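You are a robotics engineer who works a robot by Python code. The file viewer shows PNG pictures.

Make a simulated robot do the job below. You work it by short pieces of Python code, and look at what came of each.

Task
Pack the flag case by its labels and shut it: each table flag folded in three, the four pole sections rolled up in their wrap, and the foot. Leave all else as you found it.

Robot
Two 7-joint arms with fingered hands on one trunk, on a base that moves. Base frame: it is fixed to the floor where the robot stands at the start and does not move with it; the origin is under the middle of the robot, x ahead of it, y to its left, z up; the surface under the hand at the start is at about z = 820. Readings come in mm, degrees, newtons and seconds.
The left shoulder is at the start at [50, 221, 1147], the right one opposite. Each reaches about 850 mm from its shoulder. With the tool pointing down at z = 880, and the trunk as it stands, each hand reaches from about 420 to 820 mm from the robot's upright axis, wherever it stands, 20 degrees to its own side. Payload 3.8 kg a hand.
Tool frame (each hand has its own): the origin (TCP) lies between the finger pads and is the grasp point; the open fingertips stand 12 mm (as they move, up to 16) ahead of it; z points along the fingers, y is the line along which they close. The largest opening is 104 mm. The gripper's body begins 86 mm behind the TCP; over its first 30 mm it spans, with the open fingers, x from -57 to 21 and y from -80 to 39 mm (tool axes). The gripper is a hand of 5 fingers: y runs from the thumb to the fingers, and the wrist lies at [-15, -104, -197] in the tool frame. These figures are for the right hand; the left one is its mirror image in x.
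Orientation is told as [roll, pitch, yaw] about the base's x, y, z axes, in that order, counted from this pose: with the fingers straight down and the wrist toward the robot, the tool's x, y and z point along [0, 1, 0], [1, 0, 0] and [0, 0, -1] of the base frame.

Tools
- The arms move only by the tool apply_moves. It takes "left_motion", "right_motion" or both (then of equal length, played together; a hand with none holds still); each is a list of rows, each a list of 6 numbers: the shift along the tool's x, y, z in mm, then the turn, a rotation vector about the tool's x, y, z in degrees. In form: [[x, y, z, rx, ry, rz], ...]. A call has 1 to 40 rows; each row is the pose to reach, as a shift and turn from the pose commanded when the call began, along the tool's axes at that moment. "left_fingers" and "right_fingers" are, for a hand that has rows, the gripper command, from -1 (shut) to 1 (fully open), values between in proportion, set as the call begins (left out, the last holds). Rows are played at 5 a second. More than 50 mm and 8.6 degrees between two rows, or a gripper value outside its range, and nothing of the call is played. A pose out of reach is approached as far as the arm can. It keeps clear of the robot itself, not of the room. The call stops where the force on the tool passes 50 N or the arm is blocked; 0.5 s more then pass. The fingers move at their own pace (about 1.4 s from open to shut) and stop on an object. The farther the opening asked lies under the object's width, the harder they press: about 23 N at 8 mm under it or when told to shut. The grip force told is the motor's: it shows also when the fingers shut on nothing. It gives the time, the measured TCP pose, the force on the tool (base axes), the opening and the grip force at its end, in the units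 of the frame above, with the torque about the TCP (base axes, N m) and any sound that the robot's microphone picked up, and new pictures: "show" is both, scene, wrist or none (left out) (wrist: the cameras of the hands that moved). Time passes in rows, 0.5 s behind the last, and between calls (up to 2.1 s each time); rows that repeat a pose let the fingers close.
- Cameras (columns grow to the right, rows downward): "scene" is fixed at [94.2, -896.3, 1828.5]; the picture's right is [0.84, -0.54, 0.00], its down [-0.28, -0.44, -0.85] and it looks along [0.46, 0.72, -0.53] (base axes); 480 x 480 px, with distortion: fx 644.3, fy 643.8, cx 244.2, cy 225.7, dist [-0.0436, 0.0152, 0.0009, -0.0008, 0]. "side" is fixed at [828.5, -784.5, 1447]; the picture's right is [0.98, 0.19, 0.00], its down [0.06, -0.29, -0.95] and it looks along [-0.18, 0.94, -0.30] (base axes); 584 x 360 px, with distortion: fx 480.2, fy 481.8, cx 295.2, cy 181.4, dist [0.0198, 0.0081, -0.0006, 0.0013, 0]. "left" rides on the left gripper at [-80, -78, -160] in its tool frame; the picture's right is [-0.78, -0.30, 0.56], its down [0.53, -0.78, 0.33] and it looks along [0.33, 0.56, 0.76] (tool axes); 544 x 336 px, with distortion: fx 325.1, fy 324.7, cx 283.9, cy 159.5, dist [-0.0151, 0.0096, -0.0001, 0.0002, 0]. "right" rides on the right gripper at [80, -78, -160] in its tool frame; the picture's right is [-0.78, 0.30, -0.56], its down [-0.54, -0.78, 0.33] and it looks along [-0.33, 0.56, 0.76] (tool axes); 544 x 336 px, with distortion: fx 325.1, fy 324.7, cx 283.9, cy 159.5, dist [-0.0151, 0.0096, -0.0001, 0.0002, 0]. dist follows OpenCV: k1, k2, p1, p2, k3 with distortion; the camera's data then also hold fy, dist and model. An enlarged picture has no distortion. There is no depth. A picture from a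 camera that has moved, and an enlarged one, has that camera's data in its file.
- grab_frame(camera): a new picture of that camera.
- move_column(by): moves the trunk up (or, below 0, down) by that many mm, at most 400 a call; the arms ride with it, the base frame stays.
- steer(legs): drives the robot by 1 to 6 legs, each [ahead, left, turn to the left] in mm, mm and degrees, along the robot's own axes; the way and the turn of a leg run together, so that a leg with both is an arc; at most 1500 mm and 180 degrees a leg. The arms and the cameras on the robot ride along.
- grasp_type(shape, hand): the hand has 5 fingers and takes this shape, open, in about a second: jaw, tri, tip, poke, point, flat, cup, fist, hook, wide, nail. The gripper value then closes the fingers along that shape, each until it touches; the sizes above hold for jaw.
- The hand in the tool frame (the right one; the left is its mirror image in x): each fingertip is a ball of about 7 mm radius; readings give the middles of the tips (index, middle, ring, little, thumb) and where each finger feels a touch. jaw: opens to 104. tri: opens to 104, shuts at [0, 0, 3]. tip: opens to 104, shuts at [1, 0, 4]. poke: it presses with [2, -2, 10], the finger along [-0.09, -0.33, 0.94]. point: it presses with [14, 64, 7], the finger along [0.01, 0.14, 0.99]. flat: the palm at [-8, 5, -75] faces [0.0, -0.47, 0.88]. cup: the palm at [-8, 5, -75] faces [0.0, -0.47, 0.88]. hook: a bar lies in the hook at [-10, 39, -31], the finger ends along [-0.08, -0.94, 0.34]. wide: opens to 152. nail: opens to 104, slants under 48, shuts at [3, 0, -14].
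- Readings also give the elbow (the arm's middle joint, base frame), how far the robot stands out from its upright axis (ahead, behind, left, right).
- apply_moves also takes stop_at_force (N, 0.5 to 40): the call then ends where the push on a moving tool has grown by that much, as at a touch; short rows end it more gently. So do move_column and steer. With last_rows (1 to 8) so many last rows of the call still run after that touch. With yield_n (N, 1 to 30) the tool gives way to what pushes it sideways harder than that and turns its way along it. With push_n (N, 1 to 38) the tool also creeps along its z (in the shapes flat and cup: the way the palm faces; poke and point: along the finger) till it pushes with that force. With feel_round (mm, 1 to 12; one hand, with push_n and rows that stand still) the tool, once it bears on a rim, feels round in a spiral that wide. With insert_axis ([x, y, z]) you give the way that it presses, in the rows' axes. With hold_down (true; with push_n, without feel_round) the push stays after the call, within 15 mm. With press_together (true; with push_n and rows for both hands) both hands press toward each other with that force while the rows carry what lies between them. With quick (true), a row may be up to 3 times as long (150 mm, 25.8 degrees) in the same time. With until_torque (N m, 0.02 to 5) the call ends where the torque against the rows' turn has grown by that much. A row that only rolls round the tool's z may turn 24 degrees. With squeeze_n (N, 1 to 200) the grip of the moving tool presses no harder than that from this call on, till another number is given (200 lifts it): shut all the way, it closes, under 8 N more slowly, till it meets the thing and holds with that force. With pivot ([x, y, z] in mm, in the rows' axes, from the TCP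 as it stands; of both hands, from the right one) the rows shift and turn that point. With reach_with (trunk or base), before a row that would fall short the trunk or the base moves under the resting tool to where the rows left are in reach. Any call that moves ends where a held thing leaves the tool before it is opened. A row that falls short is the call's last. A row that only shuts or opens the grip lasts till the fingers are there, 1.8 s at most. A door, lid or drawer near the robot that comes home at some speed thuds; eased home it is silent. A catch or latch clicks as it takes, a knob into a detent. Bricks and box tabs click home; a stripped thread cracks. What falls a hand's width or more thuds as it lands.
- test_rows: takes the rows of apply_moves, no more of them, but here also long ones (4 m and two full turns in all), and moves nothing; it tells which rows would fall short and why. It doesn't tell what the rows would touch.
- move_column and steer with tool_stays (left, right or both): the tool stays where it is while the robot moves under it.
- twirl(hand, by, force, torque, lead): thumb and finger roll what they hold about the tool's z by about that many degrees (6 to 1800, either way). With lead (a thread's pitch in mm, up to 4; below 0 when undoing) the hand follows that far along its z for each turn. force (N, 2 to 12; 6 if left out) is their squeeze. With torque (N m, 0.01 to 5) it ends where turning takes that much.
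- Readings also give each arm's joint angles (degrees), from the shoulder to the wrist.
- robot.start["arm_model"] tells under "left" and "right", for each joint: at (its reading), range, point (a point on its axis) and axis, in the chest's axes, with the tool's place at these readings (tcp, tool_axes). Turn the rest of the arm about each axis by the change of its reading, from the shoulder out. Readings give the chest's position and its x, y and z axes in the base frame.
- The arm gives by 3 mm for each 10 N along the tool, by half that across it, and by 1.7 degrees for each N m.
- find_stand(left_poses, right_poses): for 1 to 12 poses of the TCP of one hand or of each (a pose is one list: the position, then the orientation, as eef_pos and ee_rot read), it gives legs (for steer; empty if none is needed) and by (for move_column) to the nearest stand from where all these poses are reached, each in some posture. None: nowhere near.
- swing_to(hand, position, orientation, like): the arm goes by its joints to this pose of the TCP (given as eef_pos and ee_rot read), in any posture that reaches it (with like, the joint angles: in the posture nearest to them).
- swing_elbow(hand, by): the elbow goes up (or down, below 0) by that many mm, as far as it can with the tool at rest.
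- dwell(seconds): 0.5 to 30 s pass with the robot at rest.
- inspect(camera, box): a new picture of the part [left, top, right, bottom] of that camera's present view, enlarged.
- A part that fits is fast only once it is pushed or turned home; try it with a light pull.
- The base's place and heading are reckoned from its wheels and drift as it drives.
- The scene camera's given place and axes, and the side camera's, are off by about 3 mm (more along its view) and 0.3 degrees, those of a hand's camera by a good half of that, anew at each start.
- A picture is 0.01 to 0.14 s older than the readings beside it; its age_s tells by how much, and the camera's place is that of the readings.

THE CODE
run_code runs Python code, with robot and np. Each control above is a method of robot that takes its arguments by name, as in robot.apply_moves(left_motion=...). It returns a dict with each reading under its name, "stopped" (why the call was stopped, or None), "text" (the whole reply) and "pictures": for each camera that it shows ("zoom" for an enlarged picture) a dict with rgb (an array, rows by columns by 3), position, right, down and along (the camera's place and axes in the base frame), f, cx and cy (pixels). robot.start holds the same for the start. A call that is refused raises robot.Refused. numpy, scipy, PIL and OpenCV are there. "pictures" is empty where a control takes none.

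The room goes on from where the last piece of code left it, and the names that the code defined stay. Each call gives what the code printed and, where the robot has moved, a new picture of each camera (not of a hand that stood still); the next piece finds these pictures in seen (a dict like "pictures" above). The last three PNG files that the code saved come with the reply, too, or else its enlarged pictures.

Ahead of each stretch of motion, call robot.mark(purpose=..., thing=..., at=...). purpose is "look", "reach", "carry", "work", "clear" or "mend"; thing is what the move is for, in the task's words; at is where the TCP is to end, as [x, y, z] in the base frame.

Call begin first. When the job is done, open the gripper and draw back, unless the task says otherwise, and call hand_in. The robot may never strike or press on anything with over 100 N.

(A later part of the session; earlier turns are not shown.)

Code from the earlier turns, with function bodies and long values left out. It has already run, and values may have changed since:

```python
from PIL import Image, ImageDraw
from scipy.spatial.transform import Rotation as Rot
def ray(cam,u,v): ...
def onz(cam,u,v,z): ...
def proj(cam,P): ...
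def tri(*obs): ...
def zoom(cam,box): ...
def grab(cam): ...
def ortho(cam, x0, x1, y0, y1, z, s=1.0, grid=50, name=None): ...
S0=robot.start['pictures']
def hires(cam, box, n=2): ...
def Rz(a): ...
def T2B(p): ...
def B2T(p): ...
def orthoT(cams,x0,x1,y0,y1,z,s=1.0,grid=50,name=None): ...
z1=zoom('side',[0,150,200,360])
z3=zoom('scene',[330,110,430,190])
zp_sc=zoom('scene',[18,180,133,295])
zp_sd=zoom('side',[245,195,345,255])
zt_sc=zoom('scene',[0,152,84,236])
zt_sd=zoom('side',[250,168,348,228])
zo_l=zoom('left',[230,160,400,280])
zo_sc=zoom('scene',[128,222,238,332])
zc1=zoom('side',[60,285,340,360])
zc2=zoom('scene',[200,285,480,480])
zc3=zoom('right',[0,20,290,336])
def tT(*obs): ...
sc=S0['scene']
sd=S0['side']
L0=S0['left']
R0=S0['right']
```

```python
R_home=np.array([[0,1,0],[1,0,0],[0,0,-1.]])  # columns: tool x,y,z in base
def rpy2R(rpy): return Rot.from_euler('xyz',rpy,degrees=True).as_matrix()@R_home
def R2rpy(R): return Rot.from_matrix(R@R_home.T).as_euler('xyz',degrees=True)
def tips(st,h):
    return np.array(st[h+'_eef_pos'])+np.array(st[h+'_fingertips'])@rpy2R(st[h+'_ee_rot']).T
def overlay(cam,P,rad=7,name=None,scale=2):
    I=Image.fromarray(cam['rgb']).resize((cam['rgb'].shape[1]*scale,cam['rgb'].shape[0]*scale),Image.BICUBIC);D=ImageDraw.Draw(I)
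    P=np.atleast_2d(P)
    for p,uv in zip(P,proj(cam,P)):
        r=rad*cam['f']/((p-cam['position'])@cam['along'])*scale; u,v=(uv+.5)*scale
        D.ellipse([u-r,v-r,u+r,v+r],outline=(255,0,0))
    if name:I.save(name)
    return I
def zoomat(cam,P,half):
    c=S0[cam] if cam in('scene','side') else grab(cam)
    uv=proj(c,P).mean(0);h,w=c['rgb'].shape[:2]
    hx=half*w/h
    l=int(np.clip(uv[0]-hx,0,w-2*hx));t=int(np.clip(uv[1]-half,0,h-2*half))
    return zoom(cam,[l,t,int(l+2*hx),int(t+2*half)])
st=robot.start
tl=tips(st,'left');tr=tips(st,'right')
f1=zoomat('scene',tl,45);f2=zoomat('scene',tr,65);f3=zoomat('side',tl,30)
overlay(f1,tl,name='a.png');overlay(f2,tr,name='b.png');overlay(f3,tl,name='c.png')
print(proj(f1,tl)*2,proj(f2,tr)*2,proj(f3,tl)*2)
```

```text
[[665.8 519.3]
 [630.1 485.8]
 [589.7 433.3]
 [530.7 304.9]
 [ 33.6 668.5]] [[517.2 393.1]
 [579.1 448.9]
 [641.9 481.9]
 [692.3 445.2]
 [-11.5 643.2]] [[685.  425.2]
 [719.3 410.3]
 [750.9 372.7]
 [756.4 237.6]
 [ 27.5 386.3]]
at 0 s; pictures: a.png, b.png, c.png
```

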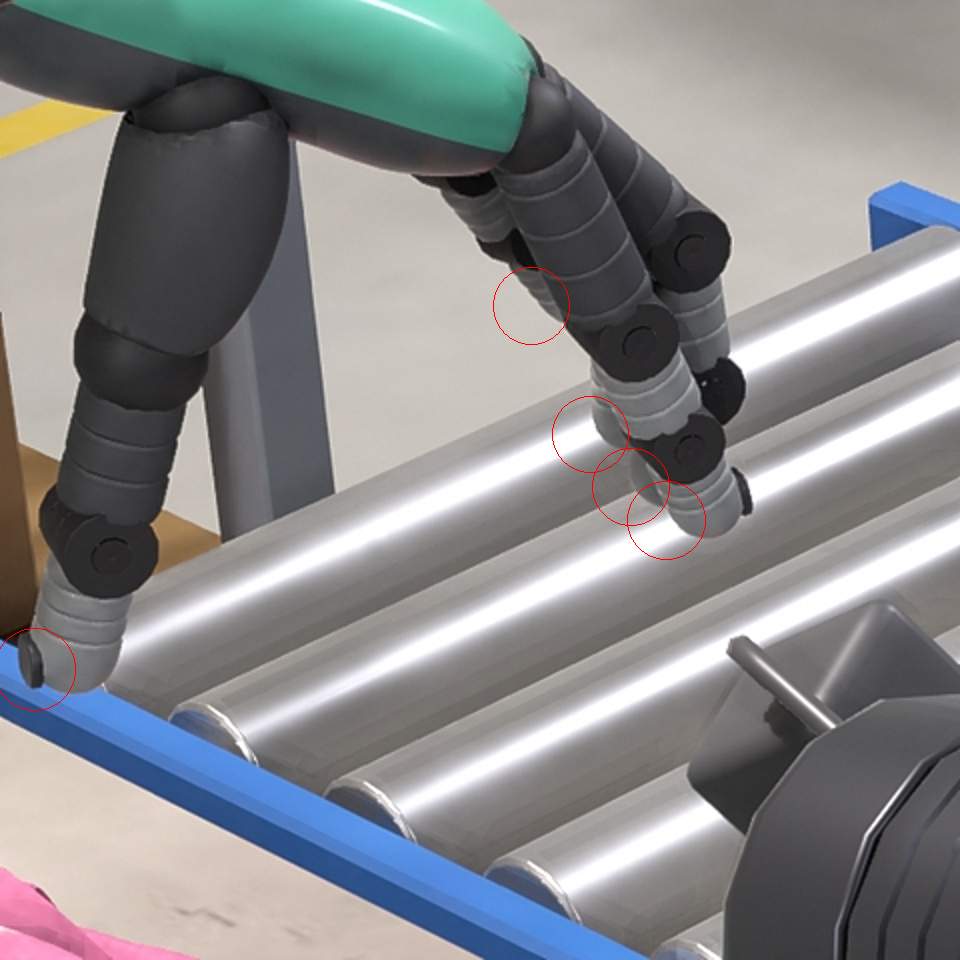

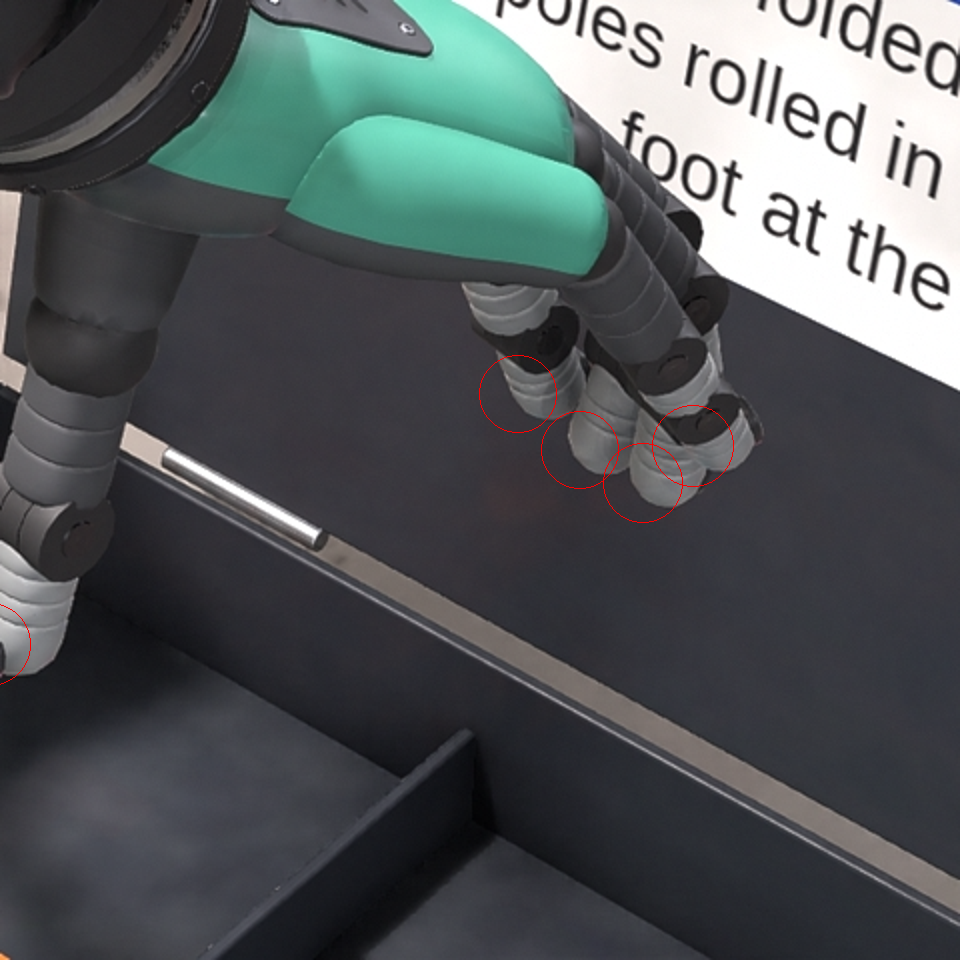

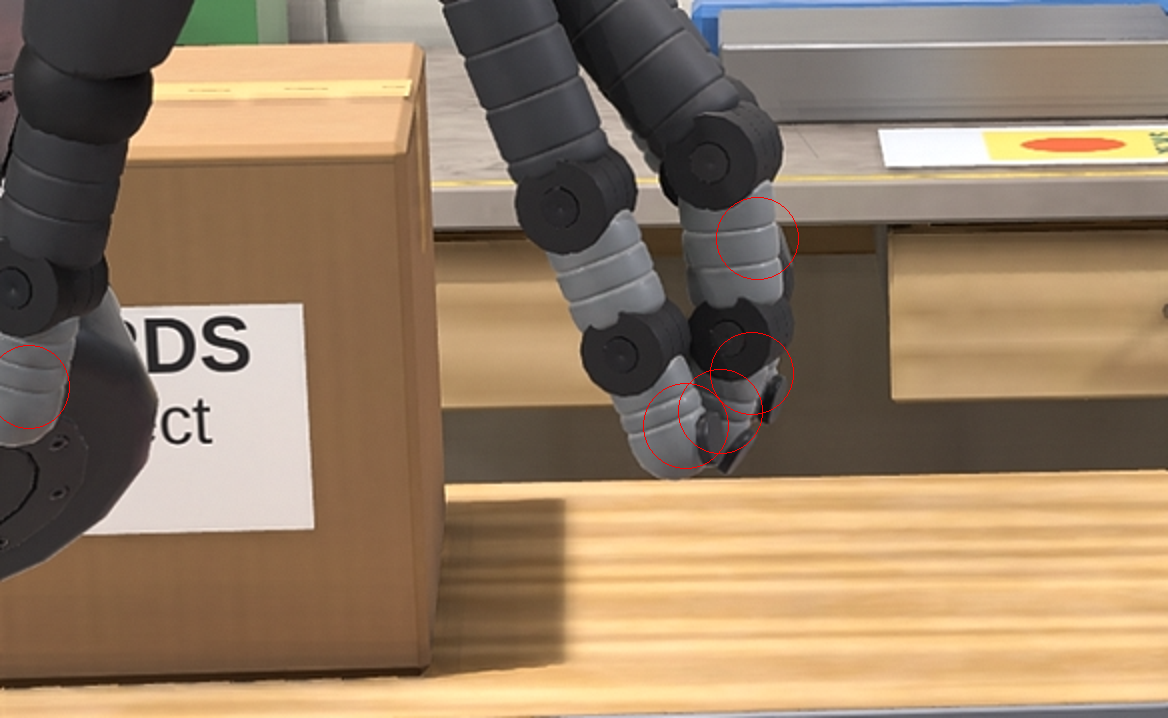

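```python
from scipy.optimize import least_squares
CORR={k:np.zeros(6) for k in ['scene','side','left','right']}
def fix(cam,name,c=None):
    c=CORR[name] if c is None else c
    A=np.stack([cam['right'],cam['down'],cam['along']],1)
    U,_,Vt=np.linalg.svd(A);A=U@Vt
    B=A@Rot.from_rotvec(np.radians(c[3:])).as_matrix()
    d=dict(cam);d['position']=np.array(cam['position'])+A@c[:3];d['right'],d['down'],d['along']=B[:,0],B[:,1],B[:,2];d['name']=name
    return d
N={id(x):n for n,xs in dict(scene=[sc,zc2,z3,zp_sc,zt_sc,zo_sc,f1,f2],side=[sd,zc1,zp_sd,zt_sd,f3],left=[L0,zo_l],right=[R0,zc3]).items() for x in xs}
def O(cam,u,v,s=1.0): return (N[id(cam)],cam,u,v,s)
PTS=[ # (obs list, known xyz or None, plane id or None)
([O(zc2,446,392),O(zc3,277,101)],None,'rim'),
([O(zc2,287,325),O(zc3,185,76)],None,'div'),
([O(zc2,158,251),O(zc3,70,32)],None,'div'),
([O(zc2,106,341),O(zc3,58,113)],None,'floor'),([O(zc2,201,402),O(zc3,150,141)],None,'floor'),([O(zc2,167,441),O(zc3,139,175)],None,'floor'),([O(zc2,70,375),O(zc3,42,152)],None,'floor'),
([O(zc2,52,171),O(zc1,522,239),O(L0,374,157)],None,'rim'),
([O(sc,70.5,416),O(zc1,73,263)],None,'rim'),
([O(sc,251,113),O(sd,356,95)],None,None),
([O(zp_sc,18,259),O(zp_sd,42,140)],None,None),([O(zp_sc,393,280),O(zp_sd,330,279)],None,None),([O(zp_sc,318,200,2),O(zp_sd,311,166,2)],None,None),
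([O(zo_sc,360,405),O(zo_l,411,90)],None,None),
([O(zt_sc,317,317,2),O(zt_sd,294,235,2)],None,None),([O(zt_sc,193,336,2),O(zt_sd,199,221,2)],None,None),([O(zt_sc,331,159,2),O(zt_sd,381,124,2)],None,None),
([O(zt_sc,218,71,1.5),O(zt_sd,440,87,1.5)],None,'table'),
([O(f1,703/2,503/2,3)],tl[0],None),([O(f1,78/2,652/2,3)],tl[4],None),
([O(f2,548/2,385/2,3)],tr[0],None),([O(f2,606/2,441/2,3)],tr[1],None),([O(f2,670/2,472/2,3)],tr[2],None),([O(f2,22/2,638/2,4)],tr[4],None),
([O(f3,672/2,438/2,3)],tl[0],None),([O(f3,16/2,402/2,3)],tl[4],None)]
# wrap corners and orange label corners, read from the top views (T frame, z=820)
def OT(cam,x,y,s=0.5):
    uv=proj(cam,T2B([x,y,820]))[0];return O(cam,uv[0],uv[1],s)
PTS+=[([OT(sd,548,106),OT(sc,557.3,112)],None,'table'),([OT(sd,545.6,425.6),OT(sc,558.7,434.7)],None,'table'),([OT(sd,223.3,108.9),OT(sc,233.3,117.3)],None,'table')]
def OB(cam,x,y,s=0.7):
    uv=proj(cam,[x,y,820])[0];return O(cam,uv[0],uv[1],s)
PTS+=[([OT(sd,1000-402/.9,1200-1179/.9),OT(sc,1000-323/.75,1200-981/.75),OB(L0,1100-373/.7,1300-879/.7)],None,'floor'),
      ([OT(sd,1000-464/.9,1200-1180/.9),OB(L0,1100-419/.7,1300-892/.7)],None,'floor'),
      ([OT(sc,1000-323/.75,1200-1087/.75),OB(L0,1100-345/.7,1300-973/.7),OT(R0,1000-396/.9,300-495/.9,0.7)],None,'floor')]
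def BA(PTS,prior={'table':(820,4)}):
    names=list(CORR);planes=sorted({p[2] for p in PTS if p[2]})
    free=[i for i,p in enumerate(PTS) if p[1] is None]
    X0=[tri(*[(o[1],o[2],o[3]) for o in PTS[i][0]])[0] for i in free]
    pz=[np.mean([X0[k][2] for k,i in enumerate(free) if PTS[i][2]==q]) for q in planes]
    x0=np.concatenate([np.zeros(24),pz,np.ravel(X0)])
    def res(x):
        C={n:x[6*i:6*i+6] for i,n in enumerate(names)};z=dict(zip(planes,x[24:]));X=x[24+len(planes):].reshape(-1,3);r=[]
        for n in names:
            s=np.array([3,3,6,.3,.3,.3])*(1 if n in('scene','side') else .55);r+=list(C[n]/s)
        for i,(obs,kn,pl) in enumerate(PTS):
            P=kn if kn is not None else X[free.index(i)]
            for n,cam,u,v,s in obs: r+=list((proj(fix(cam,n,C[n]),P)[0]-[u,v])/s)
            if pl: r.append((P[2]-z[pl])/0.7)
        for q,(m,s) in prior.items(): r.append((z[q]-m)/s)
        return np.array(r)
    s=least_squares(res,x0,loss='soft_l1')
    for i,n in enumerate(names): CORR[n]=s.x[6*i:6*i+6]
    print({n:np.round(CORR[n],2).tolist() for n in names},dict(zip(planes,s.x[24:].round(1))),'rms',np.sqrt((s.fun**2).mean()))
    return s.x[24+len(planes):].reshape(-1,3)
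X=BA(PTS);print(B2T(X))
```

```text
{'scene': [-1.44, -0.35, 0.04, -0.14, -0.26, -0.05], 'side': [1.11, -0.46, 4.07, 0.14, 0.02, 0.01], 'left': [0.29, 0.26, 0.2, -0.02, 0.02, 0.01], 'right': [0.55, 0.09, -1.51, -0.01, 0.04, 0.03]} {'div': np.float64(862.4), 'floor': np.float64(827.5), 'rim': np.float64(888.4), 'table': np.float64(819.5)} rms 0.3699847880205421
[[ 698.5 -656.   888.2]
 [ 689.5 -466.1  862.4]
 [ 687.2 -275.7  862.4]
 [ 555.  -302.3  827.4]
 [ 555.7 -441.8  827.6]
 [ 489.3 -443.6  827.4]
 [ 487.4 -304.4  827.5]
 [ 693.1  -86.4  888.7]
 [ 248.7  -88.7  888.2]
 [ 774.9  -77.4 1331.1]
 [ 567.3  607.4  819.4]
 [ 720.7  391.9  819.8]
 [ 717.   462.1  856.5]
 [ 689.6  -24.1  822.9]
 [ 743.3  700.1  820.4]
 [ 685.9  732.6  820.4]
 [ 805.7  763.9  871.3]
 [ 879.8 1005.   819.4]
 [ 549.2  115.3  819.4]
 [ 547.8  436.5  819.6]
 [ 224.4  118.6  819.6]
 [ 555.1 -112.6  827.5]
 [ 487.4 -113.2  827.3]
 [ 556.4 -251.5  827.5]]
at 0 s; pictures: none, as the robot has not moved
```

```python
TH=np.radians(16.3)
_zoom=zoom;_grab=grab
def zoom(cam,box): return fix(robot.inspect(camera=cam,box=[int(b) for b in box])['pictures']['zoom'],cam)
def grab(cam): return fix(robot.grab_frame(camera=cam)['pictures'][cam],cam)
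SC=fix(sc,'scene');SD=fix(sd,'side')
def zoomat(cam,P,half):
    c={'scene':SC,'side':SD}.get(cam) or grab(cam)
    uv=proj(c,P).mean(0);h,w=c['rgb'].shape[:2]
    hx=half*w/h
    l=int(np.clip(uv[0]-hx,0,w-2*hx));t=int(np.clip(uv[1]-half,0,h-2*half))
    return zoom(cam,[l,t,int(l+2*hx),int(t+2*half)])
AM=robot.start['arm_model']
def fk(h,q,full=False):
    m=AM[h];R=np.eye(3);t=np.zeros(3);pts=[];axs=[]
    for i in range(7):
        a=np.array(m['axis'][i]);a=a/np.linalg.norm(a);p=np.array(m['point'][i])
        pts.append(R@p+t);axs.append(R@a)
        th=np.radians(q[i]-m['at'][i]);K=np.array([[0,-a[2],a[1]],[a[2],0,-a[0]],[-a[1],a[0],0]])
        Ri=np.eye(3)+np.sin(th)*K+(1-np.cos(th))*K@K
        t=R@(p-Ri@p)+t;R=R@Ri
    P=R@np.array(m['tcp'])+t;Rt=R@np.array(m['tool_axes']).T
    return (P,Rt,np.array(pts),np.array(axs)) if full else (P,Rt)
def chest(st): return np.array(st['chest position']),np.array(st['chest axes']).T
cp,cR=chest(st)
for h in('left','right'):
    P,R,pts,axs=fk(h,st[h+'_joint angles'],True)
    print(h,cp+cR@P,R2rpy(cR@R),'\n',pts@cR.T+cp,'\n in tool',(pts[4:]-P)@R, np.round(axs[6]@R,2).tolist())
def ik(h,P,R,q0,cp,cR,it=80,center=0.02):
    Pc=cR.T@(P-cp);Rc=cR.T@R;rng=np.array(AM[h]['range']);q=np.array(q0,float);mid=rng.mean(1);hw=(rng[:,1]-rng[:,0])/2
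    for k in range(it):
        p,r,pts,axs=fk(h,q,True)
        e=np.concatenate([Pc-p,200*Rot.from_matrix(Rc@r.T).as_rotvec()])
        J=np.concatenate([np.cross(axs,p-pts).T,200*axs.T])
        u=(q-mid)/hw
        Ji=J.T@np.linalg.inv(J@J.T+25*np.eye(6))
        dq=Ji@e+(np.eye(7)-np.linalg.pinv(J)@J)@(-center*5*u**5)*(k<it-8)
        dq*=min(1,0.3/(np.abs(dq).max()+1e-9))
        q=np.clip(q+np.degrees(dq),rng[:,0],rng[:,1])
    p,r=fk(h,q)
    return q,np.linalg.norm(Pc-p),np.degrees(Rot.from_matrix(Rc@r.T).magnitude())
print(robot.find_stand(left_poses=[list(T2B([580,600,830]))+[0,0,16]],right_poses=[list(T2B([715,400,830]))+[0,0,16]]))
r=robot.test_rows(left_motion=[[0,100,300,0,0,0]]);print(r)
```

```text
left [ 486.9  122.  1270.7] [-0.   0.1 -0. ] 
 [[  51.   152.2 1147.4]
 [  51.   221.3 1147.4]
 [ 122.3  267.6 1168.4]
 [ 295.7  355.9 1237.8]
 [ 340.1  295.7 1317.1]
 [ 382.8  137.1 1468.1]
 [ 415.8  137.1 1424.1]] 
 in tool [[ 173.6 -147.   -46.2]
 [  15.  -104.4 -197.2]
 [  15.   -71.4 -153.3]] [0.0, -0.6, -0.8]
right [ 466.6 -371.3 1284.6] [-0.   0.1 -0. ] 
 [[  51.  -151.9 1147.4]
 [  51.  -220.9 1147.4]
 [  94.6 -296.4 1156. ]
 [ 208.6 -462.6 1201.1]
 [ 267.7 -455.7 1292.5]
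 [ 362.4 -386.3 1482.1]
 [ 395.5 -386.3 1438. ]] 
 in tool [[ -84.4 -198.9   -7.6]
 [ -15.1 -104.4 -197.3]
 [ -15.   -71.3 -153.3]] [0.0, 0.6, 0.8]
{'stopped': None, 'text': 'legs: [[0.0, 375.0, 0.0], [0.0, 0.0, 15.0]]\nby: -100.0', 'legs': [[0.0, 375.0, 0.0], [0.0, 0.0, 15.0]], 'by': -100.0, 'pictures': {}}
{'stopped': None, 'text': 'every row is in reach\nleft fingertips at the last pose, as now bent (base frame): [[644.0, 116.0, 967.0], [645.0, 133.0, 966.0], [646.0, 150.0, 970.0], [643.0, 165.0, 989.0], [527.0, 122.0, 968.0]]', 'every row is in reach': '', 'left fingertips at the last pose, as now bent (base frame)': [[644.0, 116.0, 967.0], [645.0, 133.0, 966.0], [646.0, 150.0, 970.0], [643.0, 165.0, 989.0], [527.0, 122.0, 968.0]], 'pictures': {}}
at 0 s; pictures: scene, side
```

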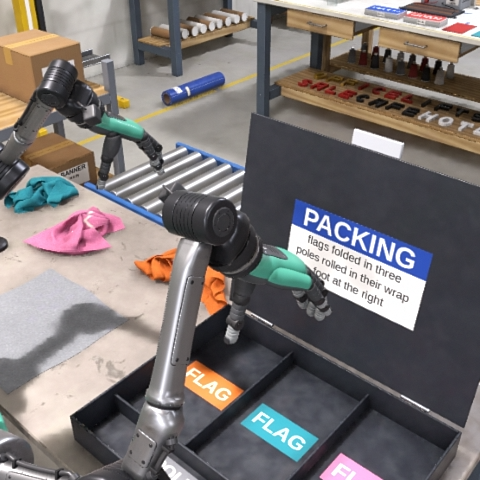

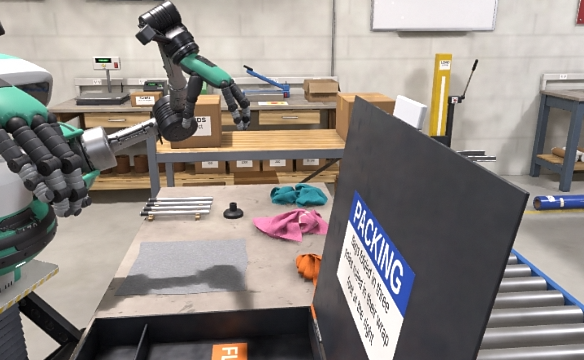

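```python
zb=zoom('side',[0,240,160,360])
for z in(600,700,800,850):
    print(z,[onz(fix(z1,'side'),u,v,z) for u,v in[(103,198),(0,265),(60,186)]])
zb2=zoom('scene',[0,380,100,480])
```

```text
600 [array([-364.2,  665.7,  600. ]), array([-377.7,  384.7,  600. ]), array([-498.6,  699.5,  600. ])]
700 [array([-223.2,  494.8,  700. ]), array([-235.1,  247.1,  700. ]), array([-341.7,  524.7,  700. ])]
800 [array([-82.3, 324. , 800. ]), array([-92.5, 109.4, 800. ]), array([-184.8,  349.8,  800. ])]
850 [array([-11.8, 238.5, 850. ]), array([-21.2,  40.5, 850. ]), array([-106.4,  262.3,  850. ])]
at 0 s; pictures: 048_zoom.png, 049_zoom.png
```

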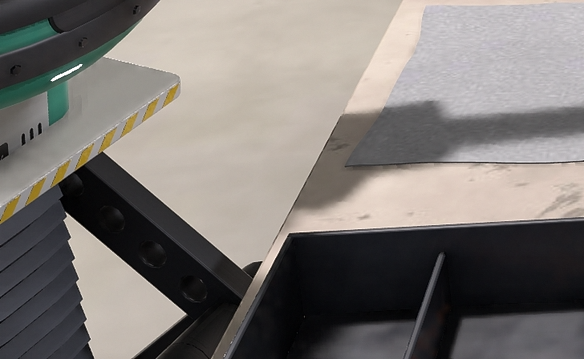

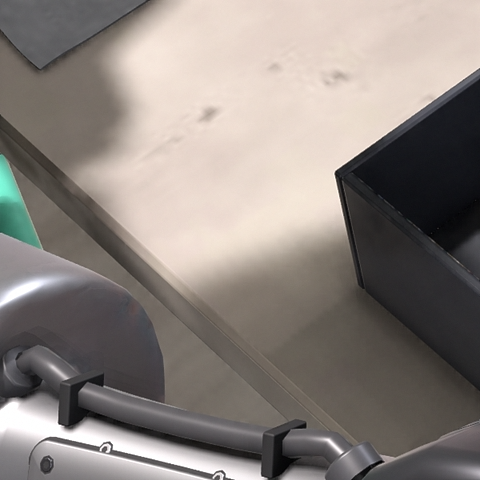

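```python
def ony(cam,u,v,y):
    o,d=ray(cam,u,v); return o+d*(y-o[1])/d[1]
for y in(-60,0,60,120,160):
    print(y,[ony(zb,u,v,y) for u,v in[(105,153),(245,270),(262,262),(180,78),(62,205),(88,345)]])
for h in('left',):
    rng=np.array(AM[h]['range'])
    q=np.array(st[h+'_joint angles']);q[3]=2
    P,R,pts,axs=fk(h,q,True);print('max shoulder-wrist',np.linalg.norm(pts[5]-pts[1]))
zl=fix(zo_l,'left')
for nm,(u,v),z in[('O1',(411,90),820),('O2',(178,152),855),('k',(143,120),850),('e1',(372,35),830)]:
    print(nm,B2T(onz(zl,u,v,z)))
zo2=zoom('left',[255,165,370,240])
```

```text
-60 [array([169.8, -60. , 964. ]), array([259.5, -60. , 887.8]), array([273. , -60. , 895.5]), array([ 234.2,  -60. , 1024.3]), array([129.5, -60. , 920.7]), array([128.6, -60. , 811.1])]
0 [array([114.9,   0. , 923.8]), array([212.1,   0. , 841.2]), array([226.7,   0. , 849.7]), array([184.7,   0. , 989.1]), array([ 71.3,   0. , 876.9]), array([ 70.3,   0. , 758.2])]
60 [array([ 60. ,  60. , 883.7]), array([164.7,  60. , 794.7]), array([180.4,  60. , 803.8]), array([135.2,  60. , 954. ]), array([ 13.1,  60. , 833.1]), array([ 12. ,  60. , 705.3])]
120 [array([  5.1, 120. , 843.5]), array([117.3, 120. , 748.2]), array([134.1, 120. , 757.9]), array([ 85.6, 120. , 918.8]), array([-45.2, 120. , 789.4]), array([-46.3, 120. , 652.3])]
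160 [array([-31.5, 160. , 816.7]), array([ 85.7, 160. , 717.2]), array([103.2, 160. , 727.4]), array([ 52.6, 160. , 895.4]), array([-84. , 160. , 760.2]), array([-85.2, 160. , 617.1])]
max shoulder-wrist 621.0428577355875
O1 [690.7 -27.4 820. ]
O2 [777.8 133.8 855. ]
k [827.6 144.4 850. ]
e1 [739.4 -36.7 830. ]
at 0 s; pictures: 050_zoom.png
```

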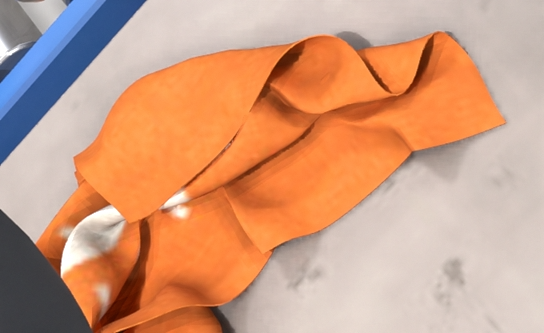

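```python
ST=dict(robot.start)
DR=np.zeros(4) # odometry = Rz(DR[3])*true + DR[:3]
def t2o(p): return T2B(p)@Rz(DR[3]).T+DR[:3]
def o2t(p): return B2T((np.array(p,float)-DR[:3])@Rz(DR[3]))
def Rt2o(R): return Rz(TH+DR[3])@R
def Ro2t(R): return Rz(TH+DR[3]).T@R
def ori(yaw=0,tilt=0,roll=0,lean=0):
    # T frame. tilt: fingers lean toward tool +y; roll about hand's forward axis; lean: then fingers lean toward +x of the table
    return Rot.from_euler('y',-lean,degrees=True).as_matrix()@Rot.from_euler('xyz',[roll,-tilt,yaw],degrees=True).as_matrix()@R_home
def upd(r):
    global ST
    ST={**ST,**{k:v for k,v in r.items() if k!='pictures'}};return r
def pose(h): return o2t(ST[h+'_eef_pos']),Ro2t(rpy2R(ST[h+'_ee_rot']))
def tipsT(h): return o2t(tips(ST,h))
def base():
    x,y,a=ST['robot x, y, heading'];p=o2t([x,y,0]);return np.array([p[0],p[1],a-np.degrees(TH+DR[3])])
def rep(r=None,hs=('left','right')):
    if r is not None and r.get('stopped'): print('STOPPED',r['stopped'])
    if r is not None:
        for l in r['text'].split('\n'):
            if not l.startswith(('left_','right_','clock','trunk travel','robot x','stands out','chest')) or 'touch' in l or 'mean' in l: print('  |',l)
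    for h in hs:
        P,R=pose(h);print(h,'P',P,'rpy',R2rpy(R),'F',ST[h+'_ft_force'],'w',ST[h+'_gripper_width'],'g',ST[h+'_gripper_force'],'q',np.round(ST[h+'_joint angles']).astype(int).tolist())
    print('base',base(),'chest',o2t(ST['chest position']),'bow',round(float(np.degrees(np.arcsin(-ST['chest axes'][0][2]))),1),'t',ST['clock'])
def mark(purpose,thing,at): robot.mark(purpose=purpose,thing=thing,at=[round(float(v),1) for v in t2o(at)])
def legto(x,y,hd,frm=None):
    b=base() if frm is None else np.array(frm,float);th=np.radians(hd-b[2]);d=Rz(-np.radians(b[2])-th/2)@np.array([x-b[0],y-b[1],0])/np.sinc(th/2/np.pi)
    return [round(float(d[0]),1),round(float(d[1]),1),round(float(hd-b[2]),1)]
from scipy.interpolate import PchipInterpolator, CubicSpline
from scipy.spatial.transform import Slerp
def path(ways,n=None,v=40,w=7.0,ease=True):
    """ways: {hand:[(P,R),...]} (equal lengths; the present pose is put in front). Returns {hand:[(P,R)...]} rows"""
    W={h:[pose(h)]+[(np.array(p,float),R) for p,R in l] for h,l in ways.items()}
    m=len(next(iter(W.values())))
    seg=np.array([max(max(np.linalg.norm(l[i+1][0]-l[i][0])/v,np.degrees(Rot.from_matrix(l[i+1][1]@l[i][1].T).magnitude())/w) for l in W.values()) for i in range(m-1)])+1e-3
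    s=np.concatenate([[0],np.cumsum(seg)])
    k=n or max(2,int(np.ceil(s[-1]))+(2 if ease else 0))
    while True:
        u=np.arange(1,k+1)
        if ease and k>=4:
            sp=np.minimum(1,np.minimum(u-.3,k+.7-u)/2.0);t=np.cumsum(sp)/sp.sum()*s[-1]
        else: t=u/k*s[-1]
        t=np.clip(t,0,s[-1]);out={};ok=True
        for h,l in W.items():
            P=PchipInterpolator(s,np.array([a for a,_ in l]))(t);Rr=Slerp(s,Rot.from_matrix(np.array([b for _,b in l])))(t)
            out[h]=list(zip(P,Rr.as_matrix()))
            PP=np.vstack([l[0][0],P]);RR=Rot.from_matrix(np.concatenate([[l[0][1]],Rr.as_matrix()]))
            if np.linalg.norm(np.diff(PP,axis=0),axis=1).max()>48.5 or np.degrees((RR[1:]*RR[:-1].inv()).magnitude()).max()>8.3: ok=False
        if ok: return out
        k+=1
def torows(h,poses):
    P0,R0_=pose(h)
    return [np.round(np.concatenate([R0_.T@(P-P0),np.degrees(Rot.from_matrix(R0_.T@R).as_rotvec())]),2).tolist() for P,R in poses]
def play(pp,hold=0,fingers={},quiet=False,**kw):
    a={h+'_motion':torows(h,l+[l[-1]]*hold) for h,l in pp.items()}
    for h,f in fingers.items(): a[h+'_fingers']=float(f)
    r=upd(robot.apply_moves(**a,**kw))
    if not quiet or r['stopped']: rep(r,list(pp))
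    return r
def go(ways,n=None,v=40,w=7.0,ease=True,**kw): return play(path(ways,n,v,w,ease),**kw)
def test(pp):
    print(robot.test_rows(**{h+'_motion':torows(h,l) for h,l in pp.items()})['text'])
def op(mm): return mm/52.0-1
def hcam(c):
    d=dict(c);M=Rz(DR[3]).T
    d['position']=M@(np.array(c['position'])-DR[:3])
    for k in('right','down','along'): d[k]=M@np.array(c[k])
    return d
def zoom(cam,box):
    c=fix(robot.inspect(camera=cam,box=[int(b) for b in box])['pictures']['zoom'],cam);return hcam(c) if cam in('left','right') else c
def grab(cam):
    c=fix(robot.grab_frame(camera=cam)['pictures'][cam],cam);return hcam(c) if cam in('left','right') else c
def zoomT(cam,P,half): return zoomat(cam,T2B(P),half)
def onT(cam,u,v,z): return B2T(onz(cam,u,v,z))
def ikT(h,P,R,q0=None,b=None,dz=0,bow=None):
    cp,cR=chest(ST);cp=o2t(cp);cR=Ro2t(cR)
    if b is not None:
        b0=base();M=Rz(np.radians(b[2]-b0[2]));cp=M@(cp-[b0[0],b0[1],0])+[b[0],b[1],0];cR=M@cR
    cp=cp+[0,0,dz]
    q,e,a=ik(h,np.array(P,float),R,ST[h+'_joint angles'] if q0 is None else q0,cp,cR)
    pts=fk(h,q,True)[2]@cR.T+cp
    return q,round(e,1),round(a,1),pts[3]
print(legto(-5,60,0))
mark('reach','orange flag',[700,-10,830])
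rep(upd(robot.steer(legs=[legto(-5,60,0)])))
rep(upd(robot.move_column(by=-80)))
print(ikT('right',[705,-12,830],ori(45)));print(ikT('left',[790,120,860],ori(-30,20)))
```

```text
[-11.9, 58.5, 16.0]
left P [ 483.9  179.4 1269.9] rpy [ 0.1  0.2 -0.1] F [-0.3, -0.4, 0.2] w 103.5 g 0.1 q [114, 32, -53, 93, 72, -115, 52]
right P [ 463.6 -312.6 1284.7] rpy [ 0.2  0.  -0. ] F [-0.1, -0.4, -0.2] w 103.5 g 0.0 q [109, 60, -41, 89, -105, 115, -160]
base [-5.3 56.1  0. ] chest [   7.4   58.4 1152.4] bow 8.1 t 1.5
left P [ 482.8  182.  1191.7] rpy [ 0.  -0.2 -0.1] F [-0.6, -0.4, 0.5] w 103.5 g 0.0 q [126, 35, -57, 97, 80, -115, 56]
right P [ 462.7 -312.9 1205.1] rpy [-0.3 -0.3 -0. ] F [-0.6, -0.5, -0.1] w 103.5 g 0.1 q [123, 64, -48, 92, -98, 115, -157]
base [-5.1 56.2 -0.1] chest [  39.7   60.6 1066. ] bow 14.5 t 3.1
(array([  97.3,   24.1,  -81.6,   58.3,  -90.1,   55. , -172. ]), np.float64(14.8), np.float64(22.0), array([ 354.7, -253.2, 1026. ]))
(array([ 88.4,  19.4, -65.2,  53.2,  67.1, -38.6,  -1. ]), np.float64(0.0), np.float64(0.0), array([355.3, 352.9, 989.2]))
at 3 s; pictures: scene, right, left, side
```

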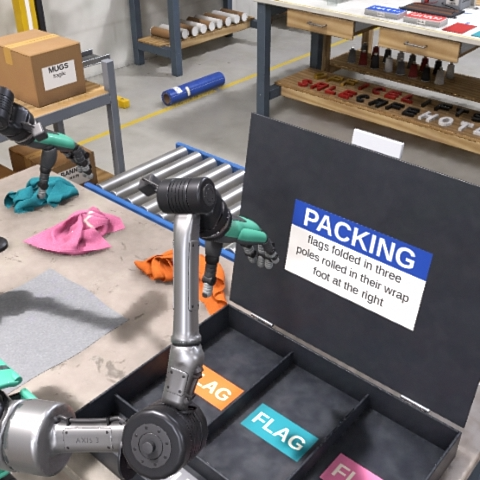

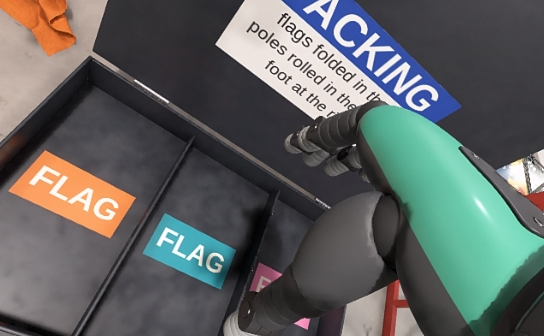

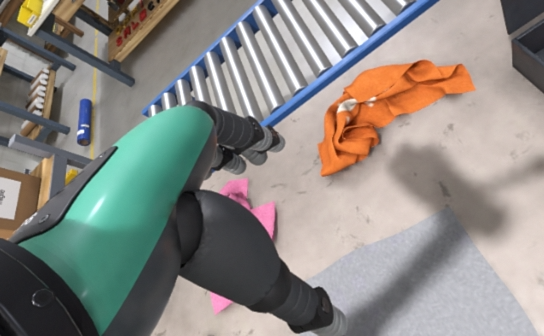

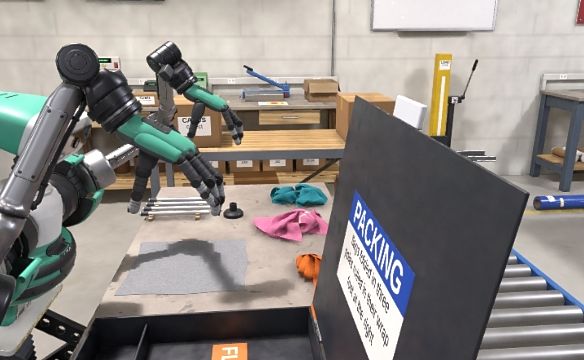

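```python
oL=zoom('left',[300,45,500,180])
oL2=zoom('left',[305,65,405,125])
oS=zoom('scene',[130,222,235,327])
cR_=grab('right')
lab=np.array([[555,-302.3,827.5],[555.7,-441.8,827.5],[489.3,-443.6,827.5],[487.4,-304.4,827.5],[555.1,-112.6,827.5],[487.4,-113.2,827.5],[556.4,-251.5,827.5]])@Rz(np.radians(16)).T
orthoT(cR_,330,760,-620,100,827.5,s=1.6,grid=50,name='a.png')
print(B2T(lab))
for nm,c in(('b',oL),('c',oS)):
    Image.fromarray(c['rgb']).resize((c['rgb'].shape[1]*2,c['rgb'].shape[0]*2),Image.BICUBIC).save(nm+'.png')
```

```text
[[ 553.4 -305.2  827.5]
 [ 553.4 -444.7  827.5]
 [ 487.  -446.2  827.5]
 [ 485.8 -306.9  827.5]
 [ 554.5 -115.5  827.5]
 [ 486.8 -115.8  827.5]
 [ 555.1 -254.4  827.5]]
at 3 s; pictures: a.png, b.png, c.png
```

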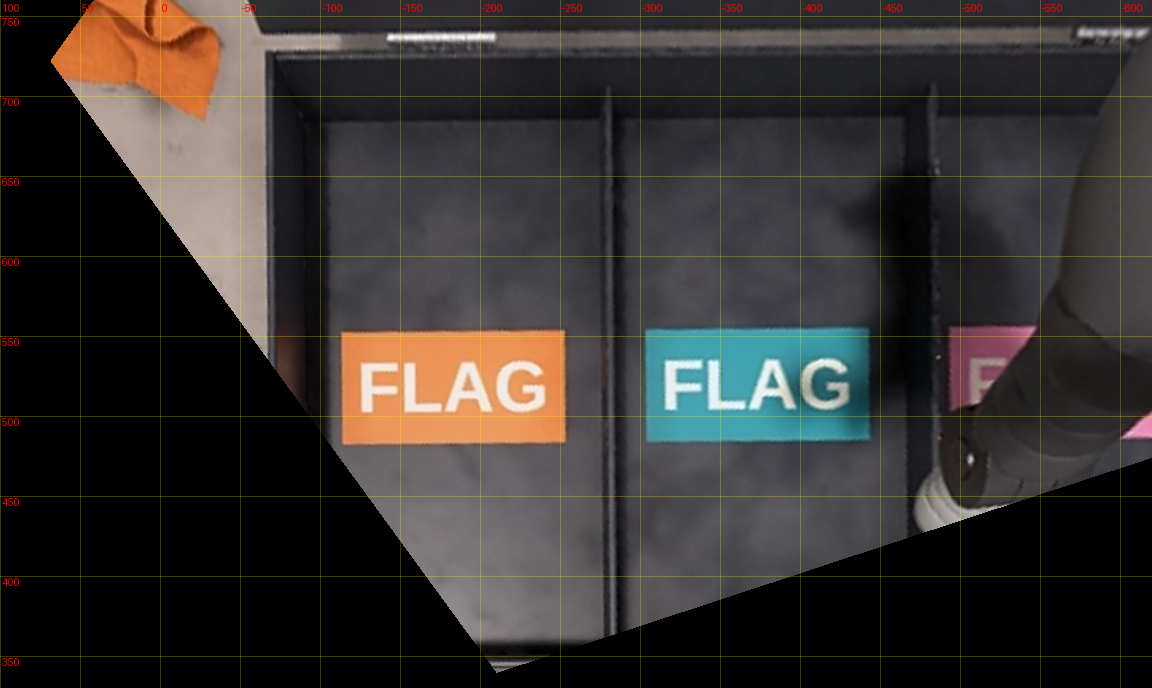

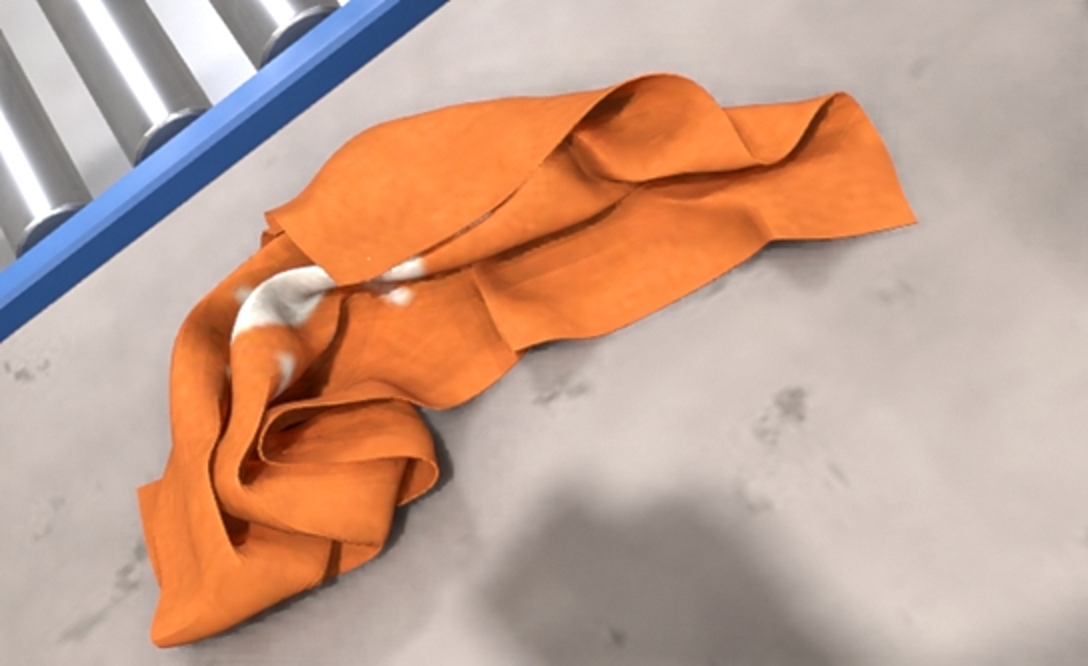

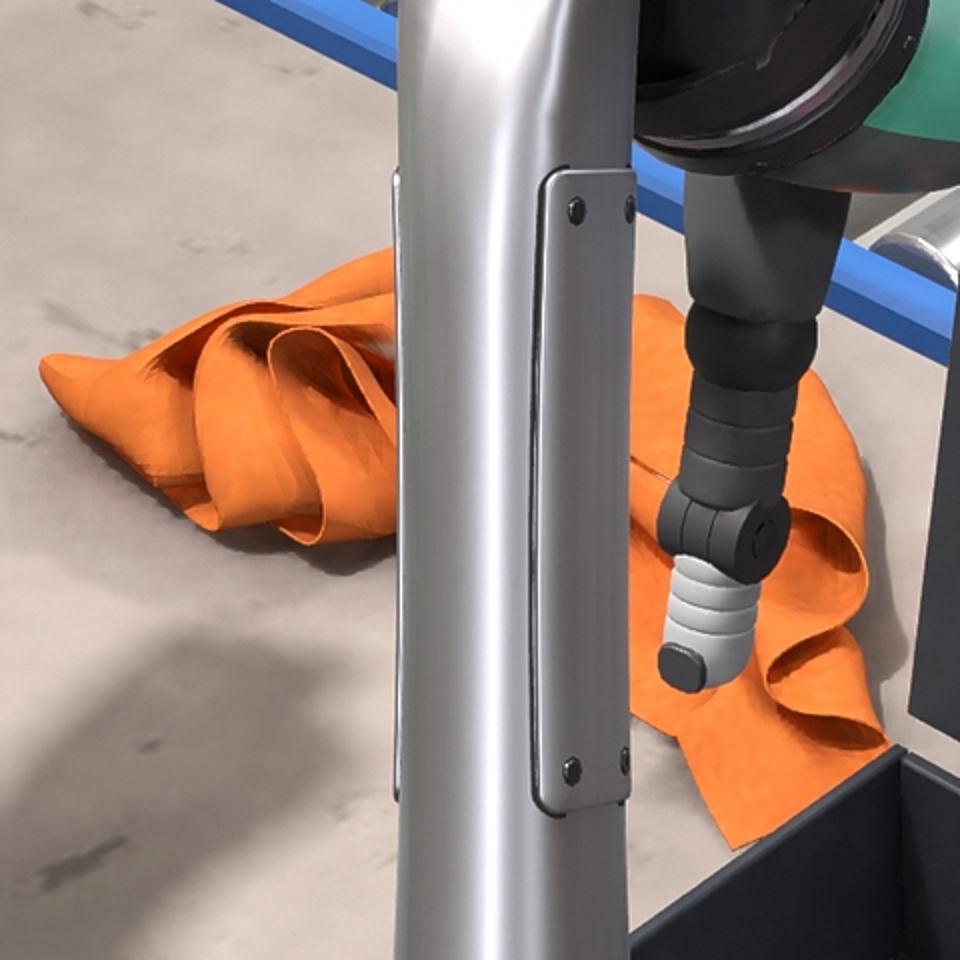

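```python
zo2f=zo2
for nm,a,b in[('O1',(505,122),(917,222)),('O2',(128,222),(337,286)),('kink',(74,158),(265,213)),('e1',(440,31),(841,93)),('trough',(400,94),(768,164)),('crest',(320,36),(660,73)),('k2',(412,151),(769,240)),('k3',(270,251),(523,350)),('under O2',(146,220),(352,292))]:
    print(nm,tT((zo2f,*a),(oL,b[0]/2,b[1]/2)))
print(tT((oL,917/2,222/2),(oS,732/2,849/2)))
print('far corner',onT(oL,137/2,489/2,821))
Image.fromarray(oL2['rgb']).resize((1088,672),Image.BICUBIC).save('a.png')
orthoT(oL,640,900,-80,330,835,s=3,grid=50,name='b.png')
```

```text
O1 (array([696.2, -26.3, 810. ]), [0.4, 0.4])
O2 (array([787.4, 140.3, 843.8]), [0.4, 0.4])
kink (array([851.2, 150.4, 828.5]), [0.9, 0.9])
e1 (array([750.6, -35.4, 816.4]), [1.0, 1.0])
trough (array([736.9,  -1.7, 826.1]), [0.7, 0.7])
crest (array([786.2,   6.4, 837. ]), [1.9, 1.9])
k2 (array([713.5,  13. , 822.5]), [0.6, 0.6])
k3 (array([732.4,  98.2, 819.1]), [0.6, 0.6])
under O2 (array([790.9, 137.6, 829. ]), [1.3, 1.3])
(array([691.6, -24.1, 819.4]), [0.1, 0.1])
far corner [778.  253.3 821. ]
at 3 s; pictures: a.png, b.png
```

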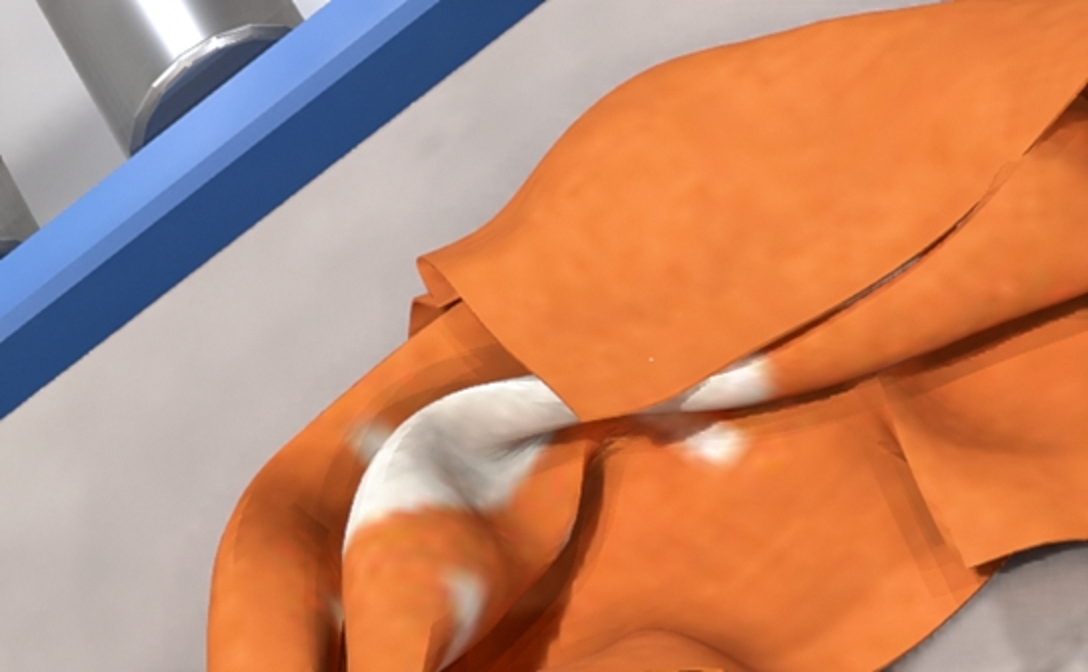

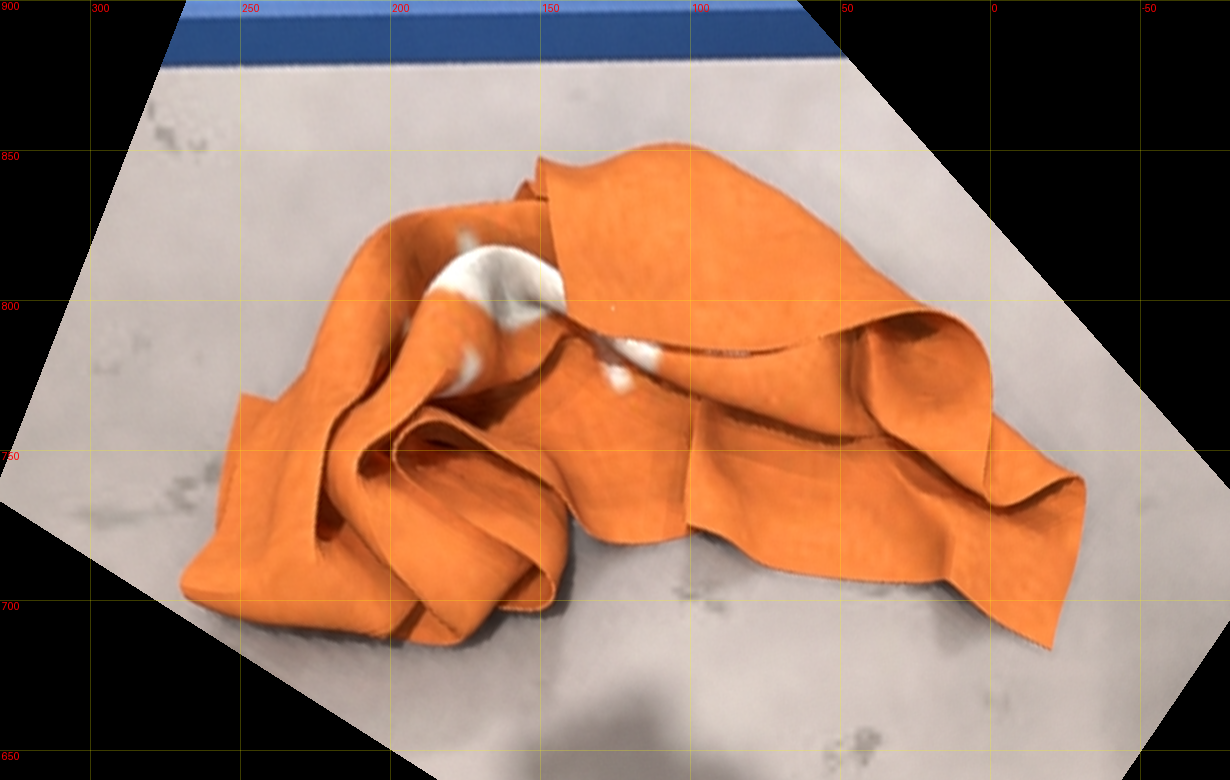

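```python
mark('reach','orange flag',[706,-4,830])
rep(upd(robot.grasp_type(shape='tri',hand='left')),['left'])
print(ST['left_fingertips'])
Rp=ori(-12,3)
print(ikT('left',[706,-4,830],Rp))
pp=path({'left':[([640,60,1020],ori(-8,3)),([704,-3,885],Rp)]})
test(pp)
play(pp,fingers={'left':op(40)})
print(ST['left_fingertips'],tipsT('left'))
c=zoomT('left',[[705,-5,825]],70)
overlay(c,T2B(tipsT('left')),name='a.png')
```

```text
left P [ 484.3  181.1 1189.1] rpy [ 0.  0. -0.] F [-0.5, -0.6, 0.3] w 102.2 g 0.0 q [126, 35, -57, 97, 80, -115, 56]
base [-5.2 56.2 -0.1] chest [  40.3   60.1 1066.3] bow 14.5 t 4.0
[[-9.1, 57.8, 3.2], [8.9, 58.8, 4.4], [24.5, -8.2, -50.3], [37.4, -9.0, -56.2], [0.4, -59.2, 1.9]]
(array([ 94. ,   3.8, -77.9,  56.3,  48. , -63.2,  44.8]), np.float64(0.0), np.float64(0.0), array([ 368.6,  271.5, 1009.1]))
every row is in reach
left fingertips at the last pose, as now bent (base frame): [[734.0, 191.0, 886.0], [734.0, 208.0, 885.0], [663.0, 219.0, 935.0], [661.0, 230.0, 941.0], [617.0, 190.0, 881.0]]
  | left joints allow a turn about the tool's z of: [60.0, -50.0]
left P [702.5  -2.9 884.2] rpy [ -0.1  -2.6 -12. ] F [0.7, 0.7, -0.1] w 41.0 g 0.1 q [104, 5, -85, 58, 60, -64, 46]
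base [-5.2 56.2 -0.1] chest [  39.5   60.1 1067.6] bow 14.5 t 7.8
[[-7.7, 27.3, 4.2], [8.7, 27.9, 3.6], [25.1, -6.9, -56.0], [36.4, -8.1, -61.3], [-0.5, -28.2, 2.9]] [[727.8 -16.1 881.3]
 [731.8  -0.2 881.9]
 [698.5  23.7 939.8]
 [699.5  35.1 945. ]
 [675.    2.4 880. ]]
at 8 s; pictures: scene, left, side, a.png
```

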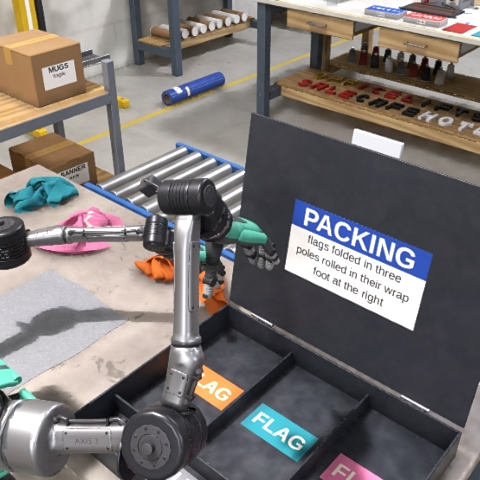

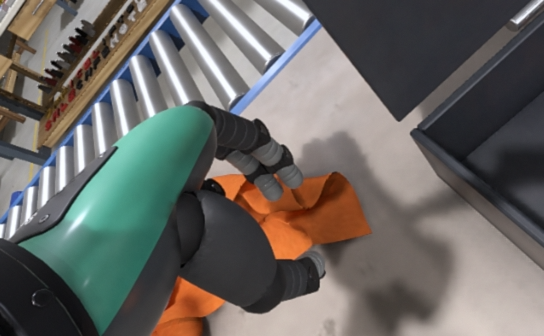

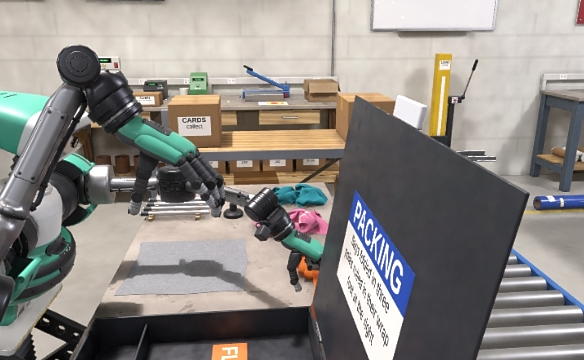

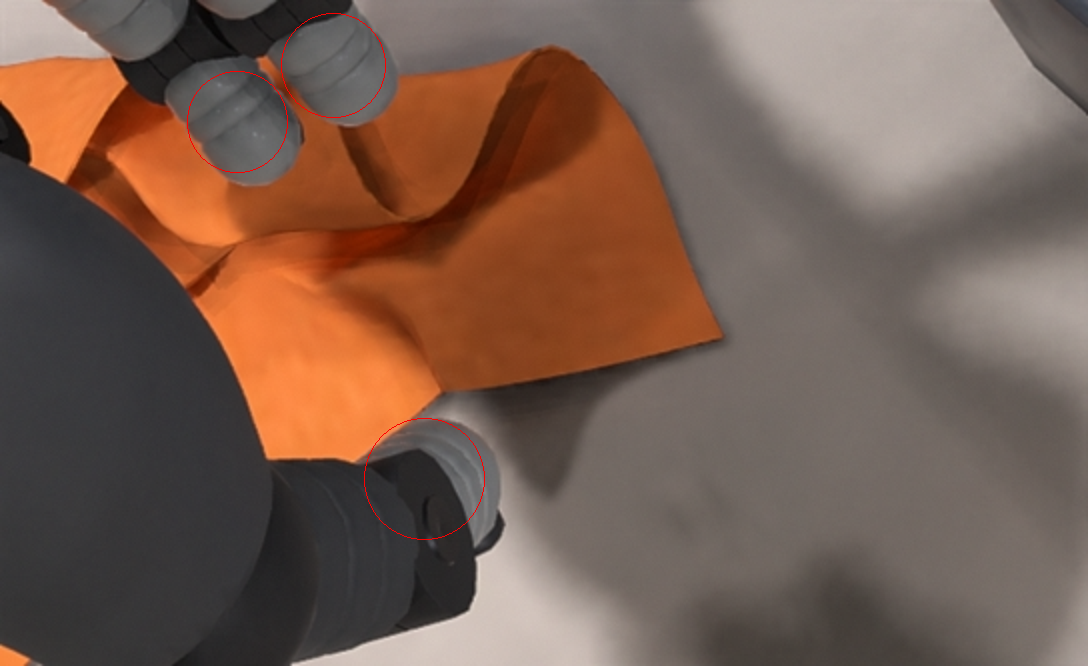

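```python
for nm,a,b in[('O1',(724,339),(917,222)),('e1',(548,45),(841,93)),('trough',(410,222),(768,164)),('k2',(442,392),(769,240))]:
    print(nm,tT((c,a[0]/2,a[1]/2),(oL,b[0]/2,b[1]/2)),onT(c,a[0]/2,a[1]/2,820.5))
I=orthoT(c,660,790,-60,70,821,s=6,grid=10,name='a.png')
```

```text
O1 (array([690.6, -24.5, 818.6]), [1.3, 1.3]) [688.5 -25.3 820.5]
e1 (array([744.8, -32.8, 825.6]), [0.9, 0.9]) [747.1 -32.2 820.5]
trough (array([729.9,   0.6, 837. ]), [0.8, 0.8]) [739.3   5.6 820.5]
k2 (array([708.9,  14. , 828.7]), [1.4, 1.4]) [711.5  16.6 820.5]
at 8 s; pictures: a.png
```

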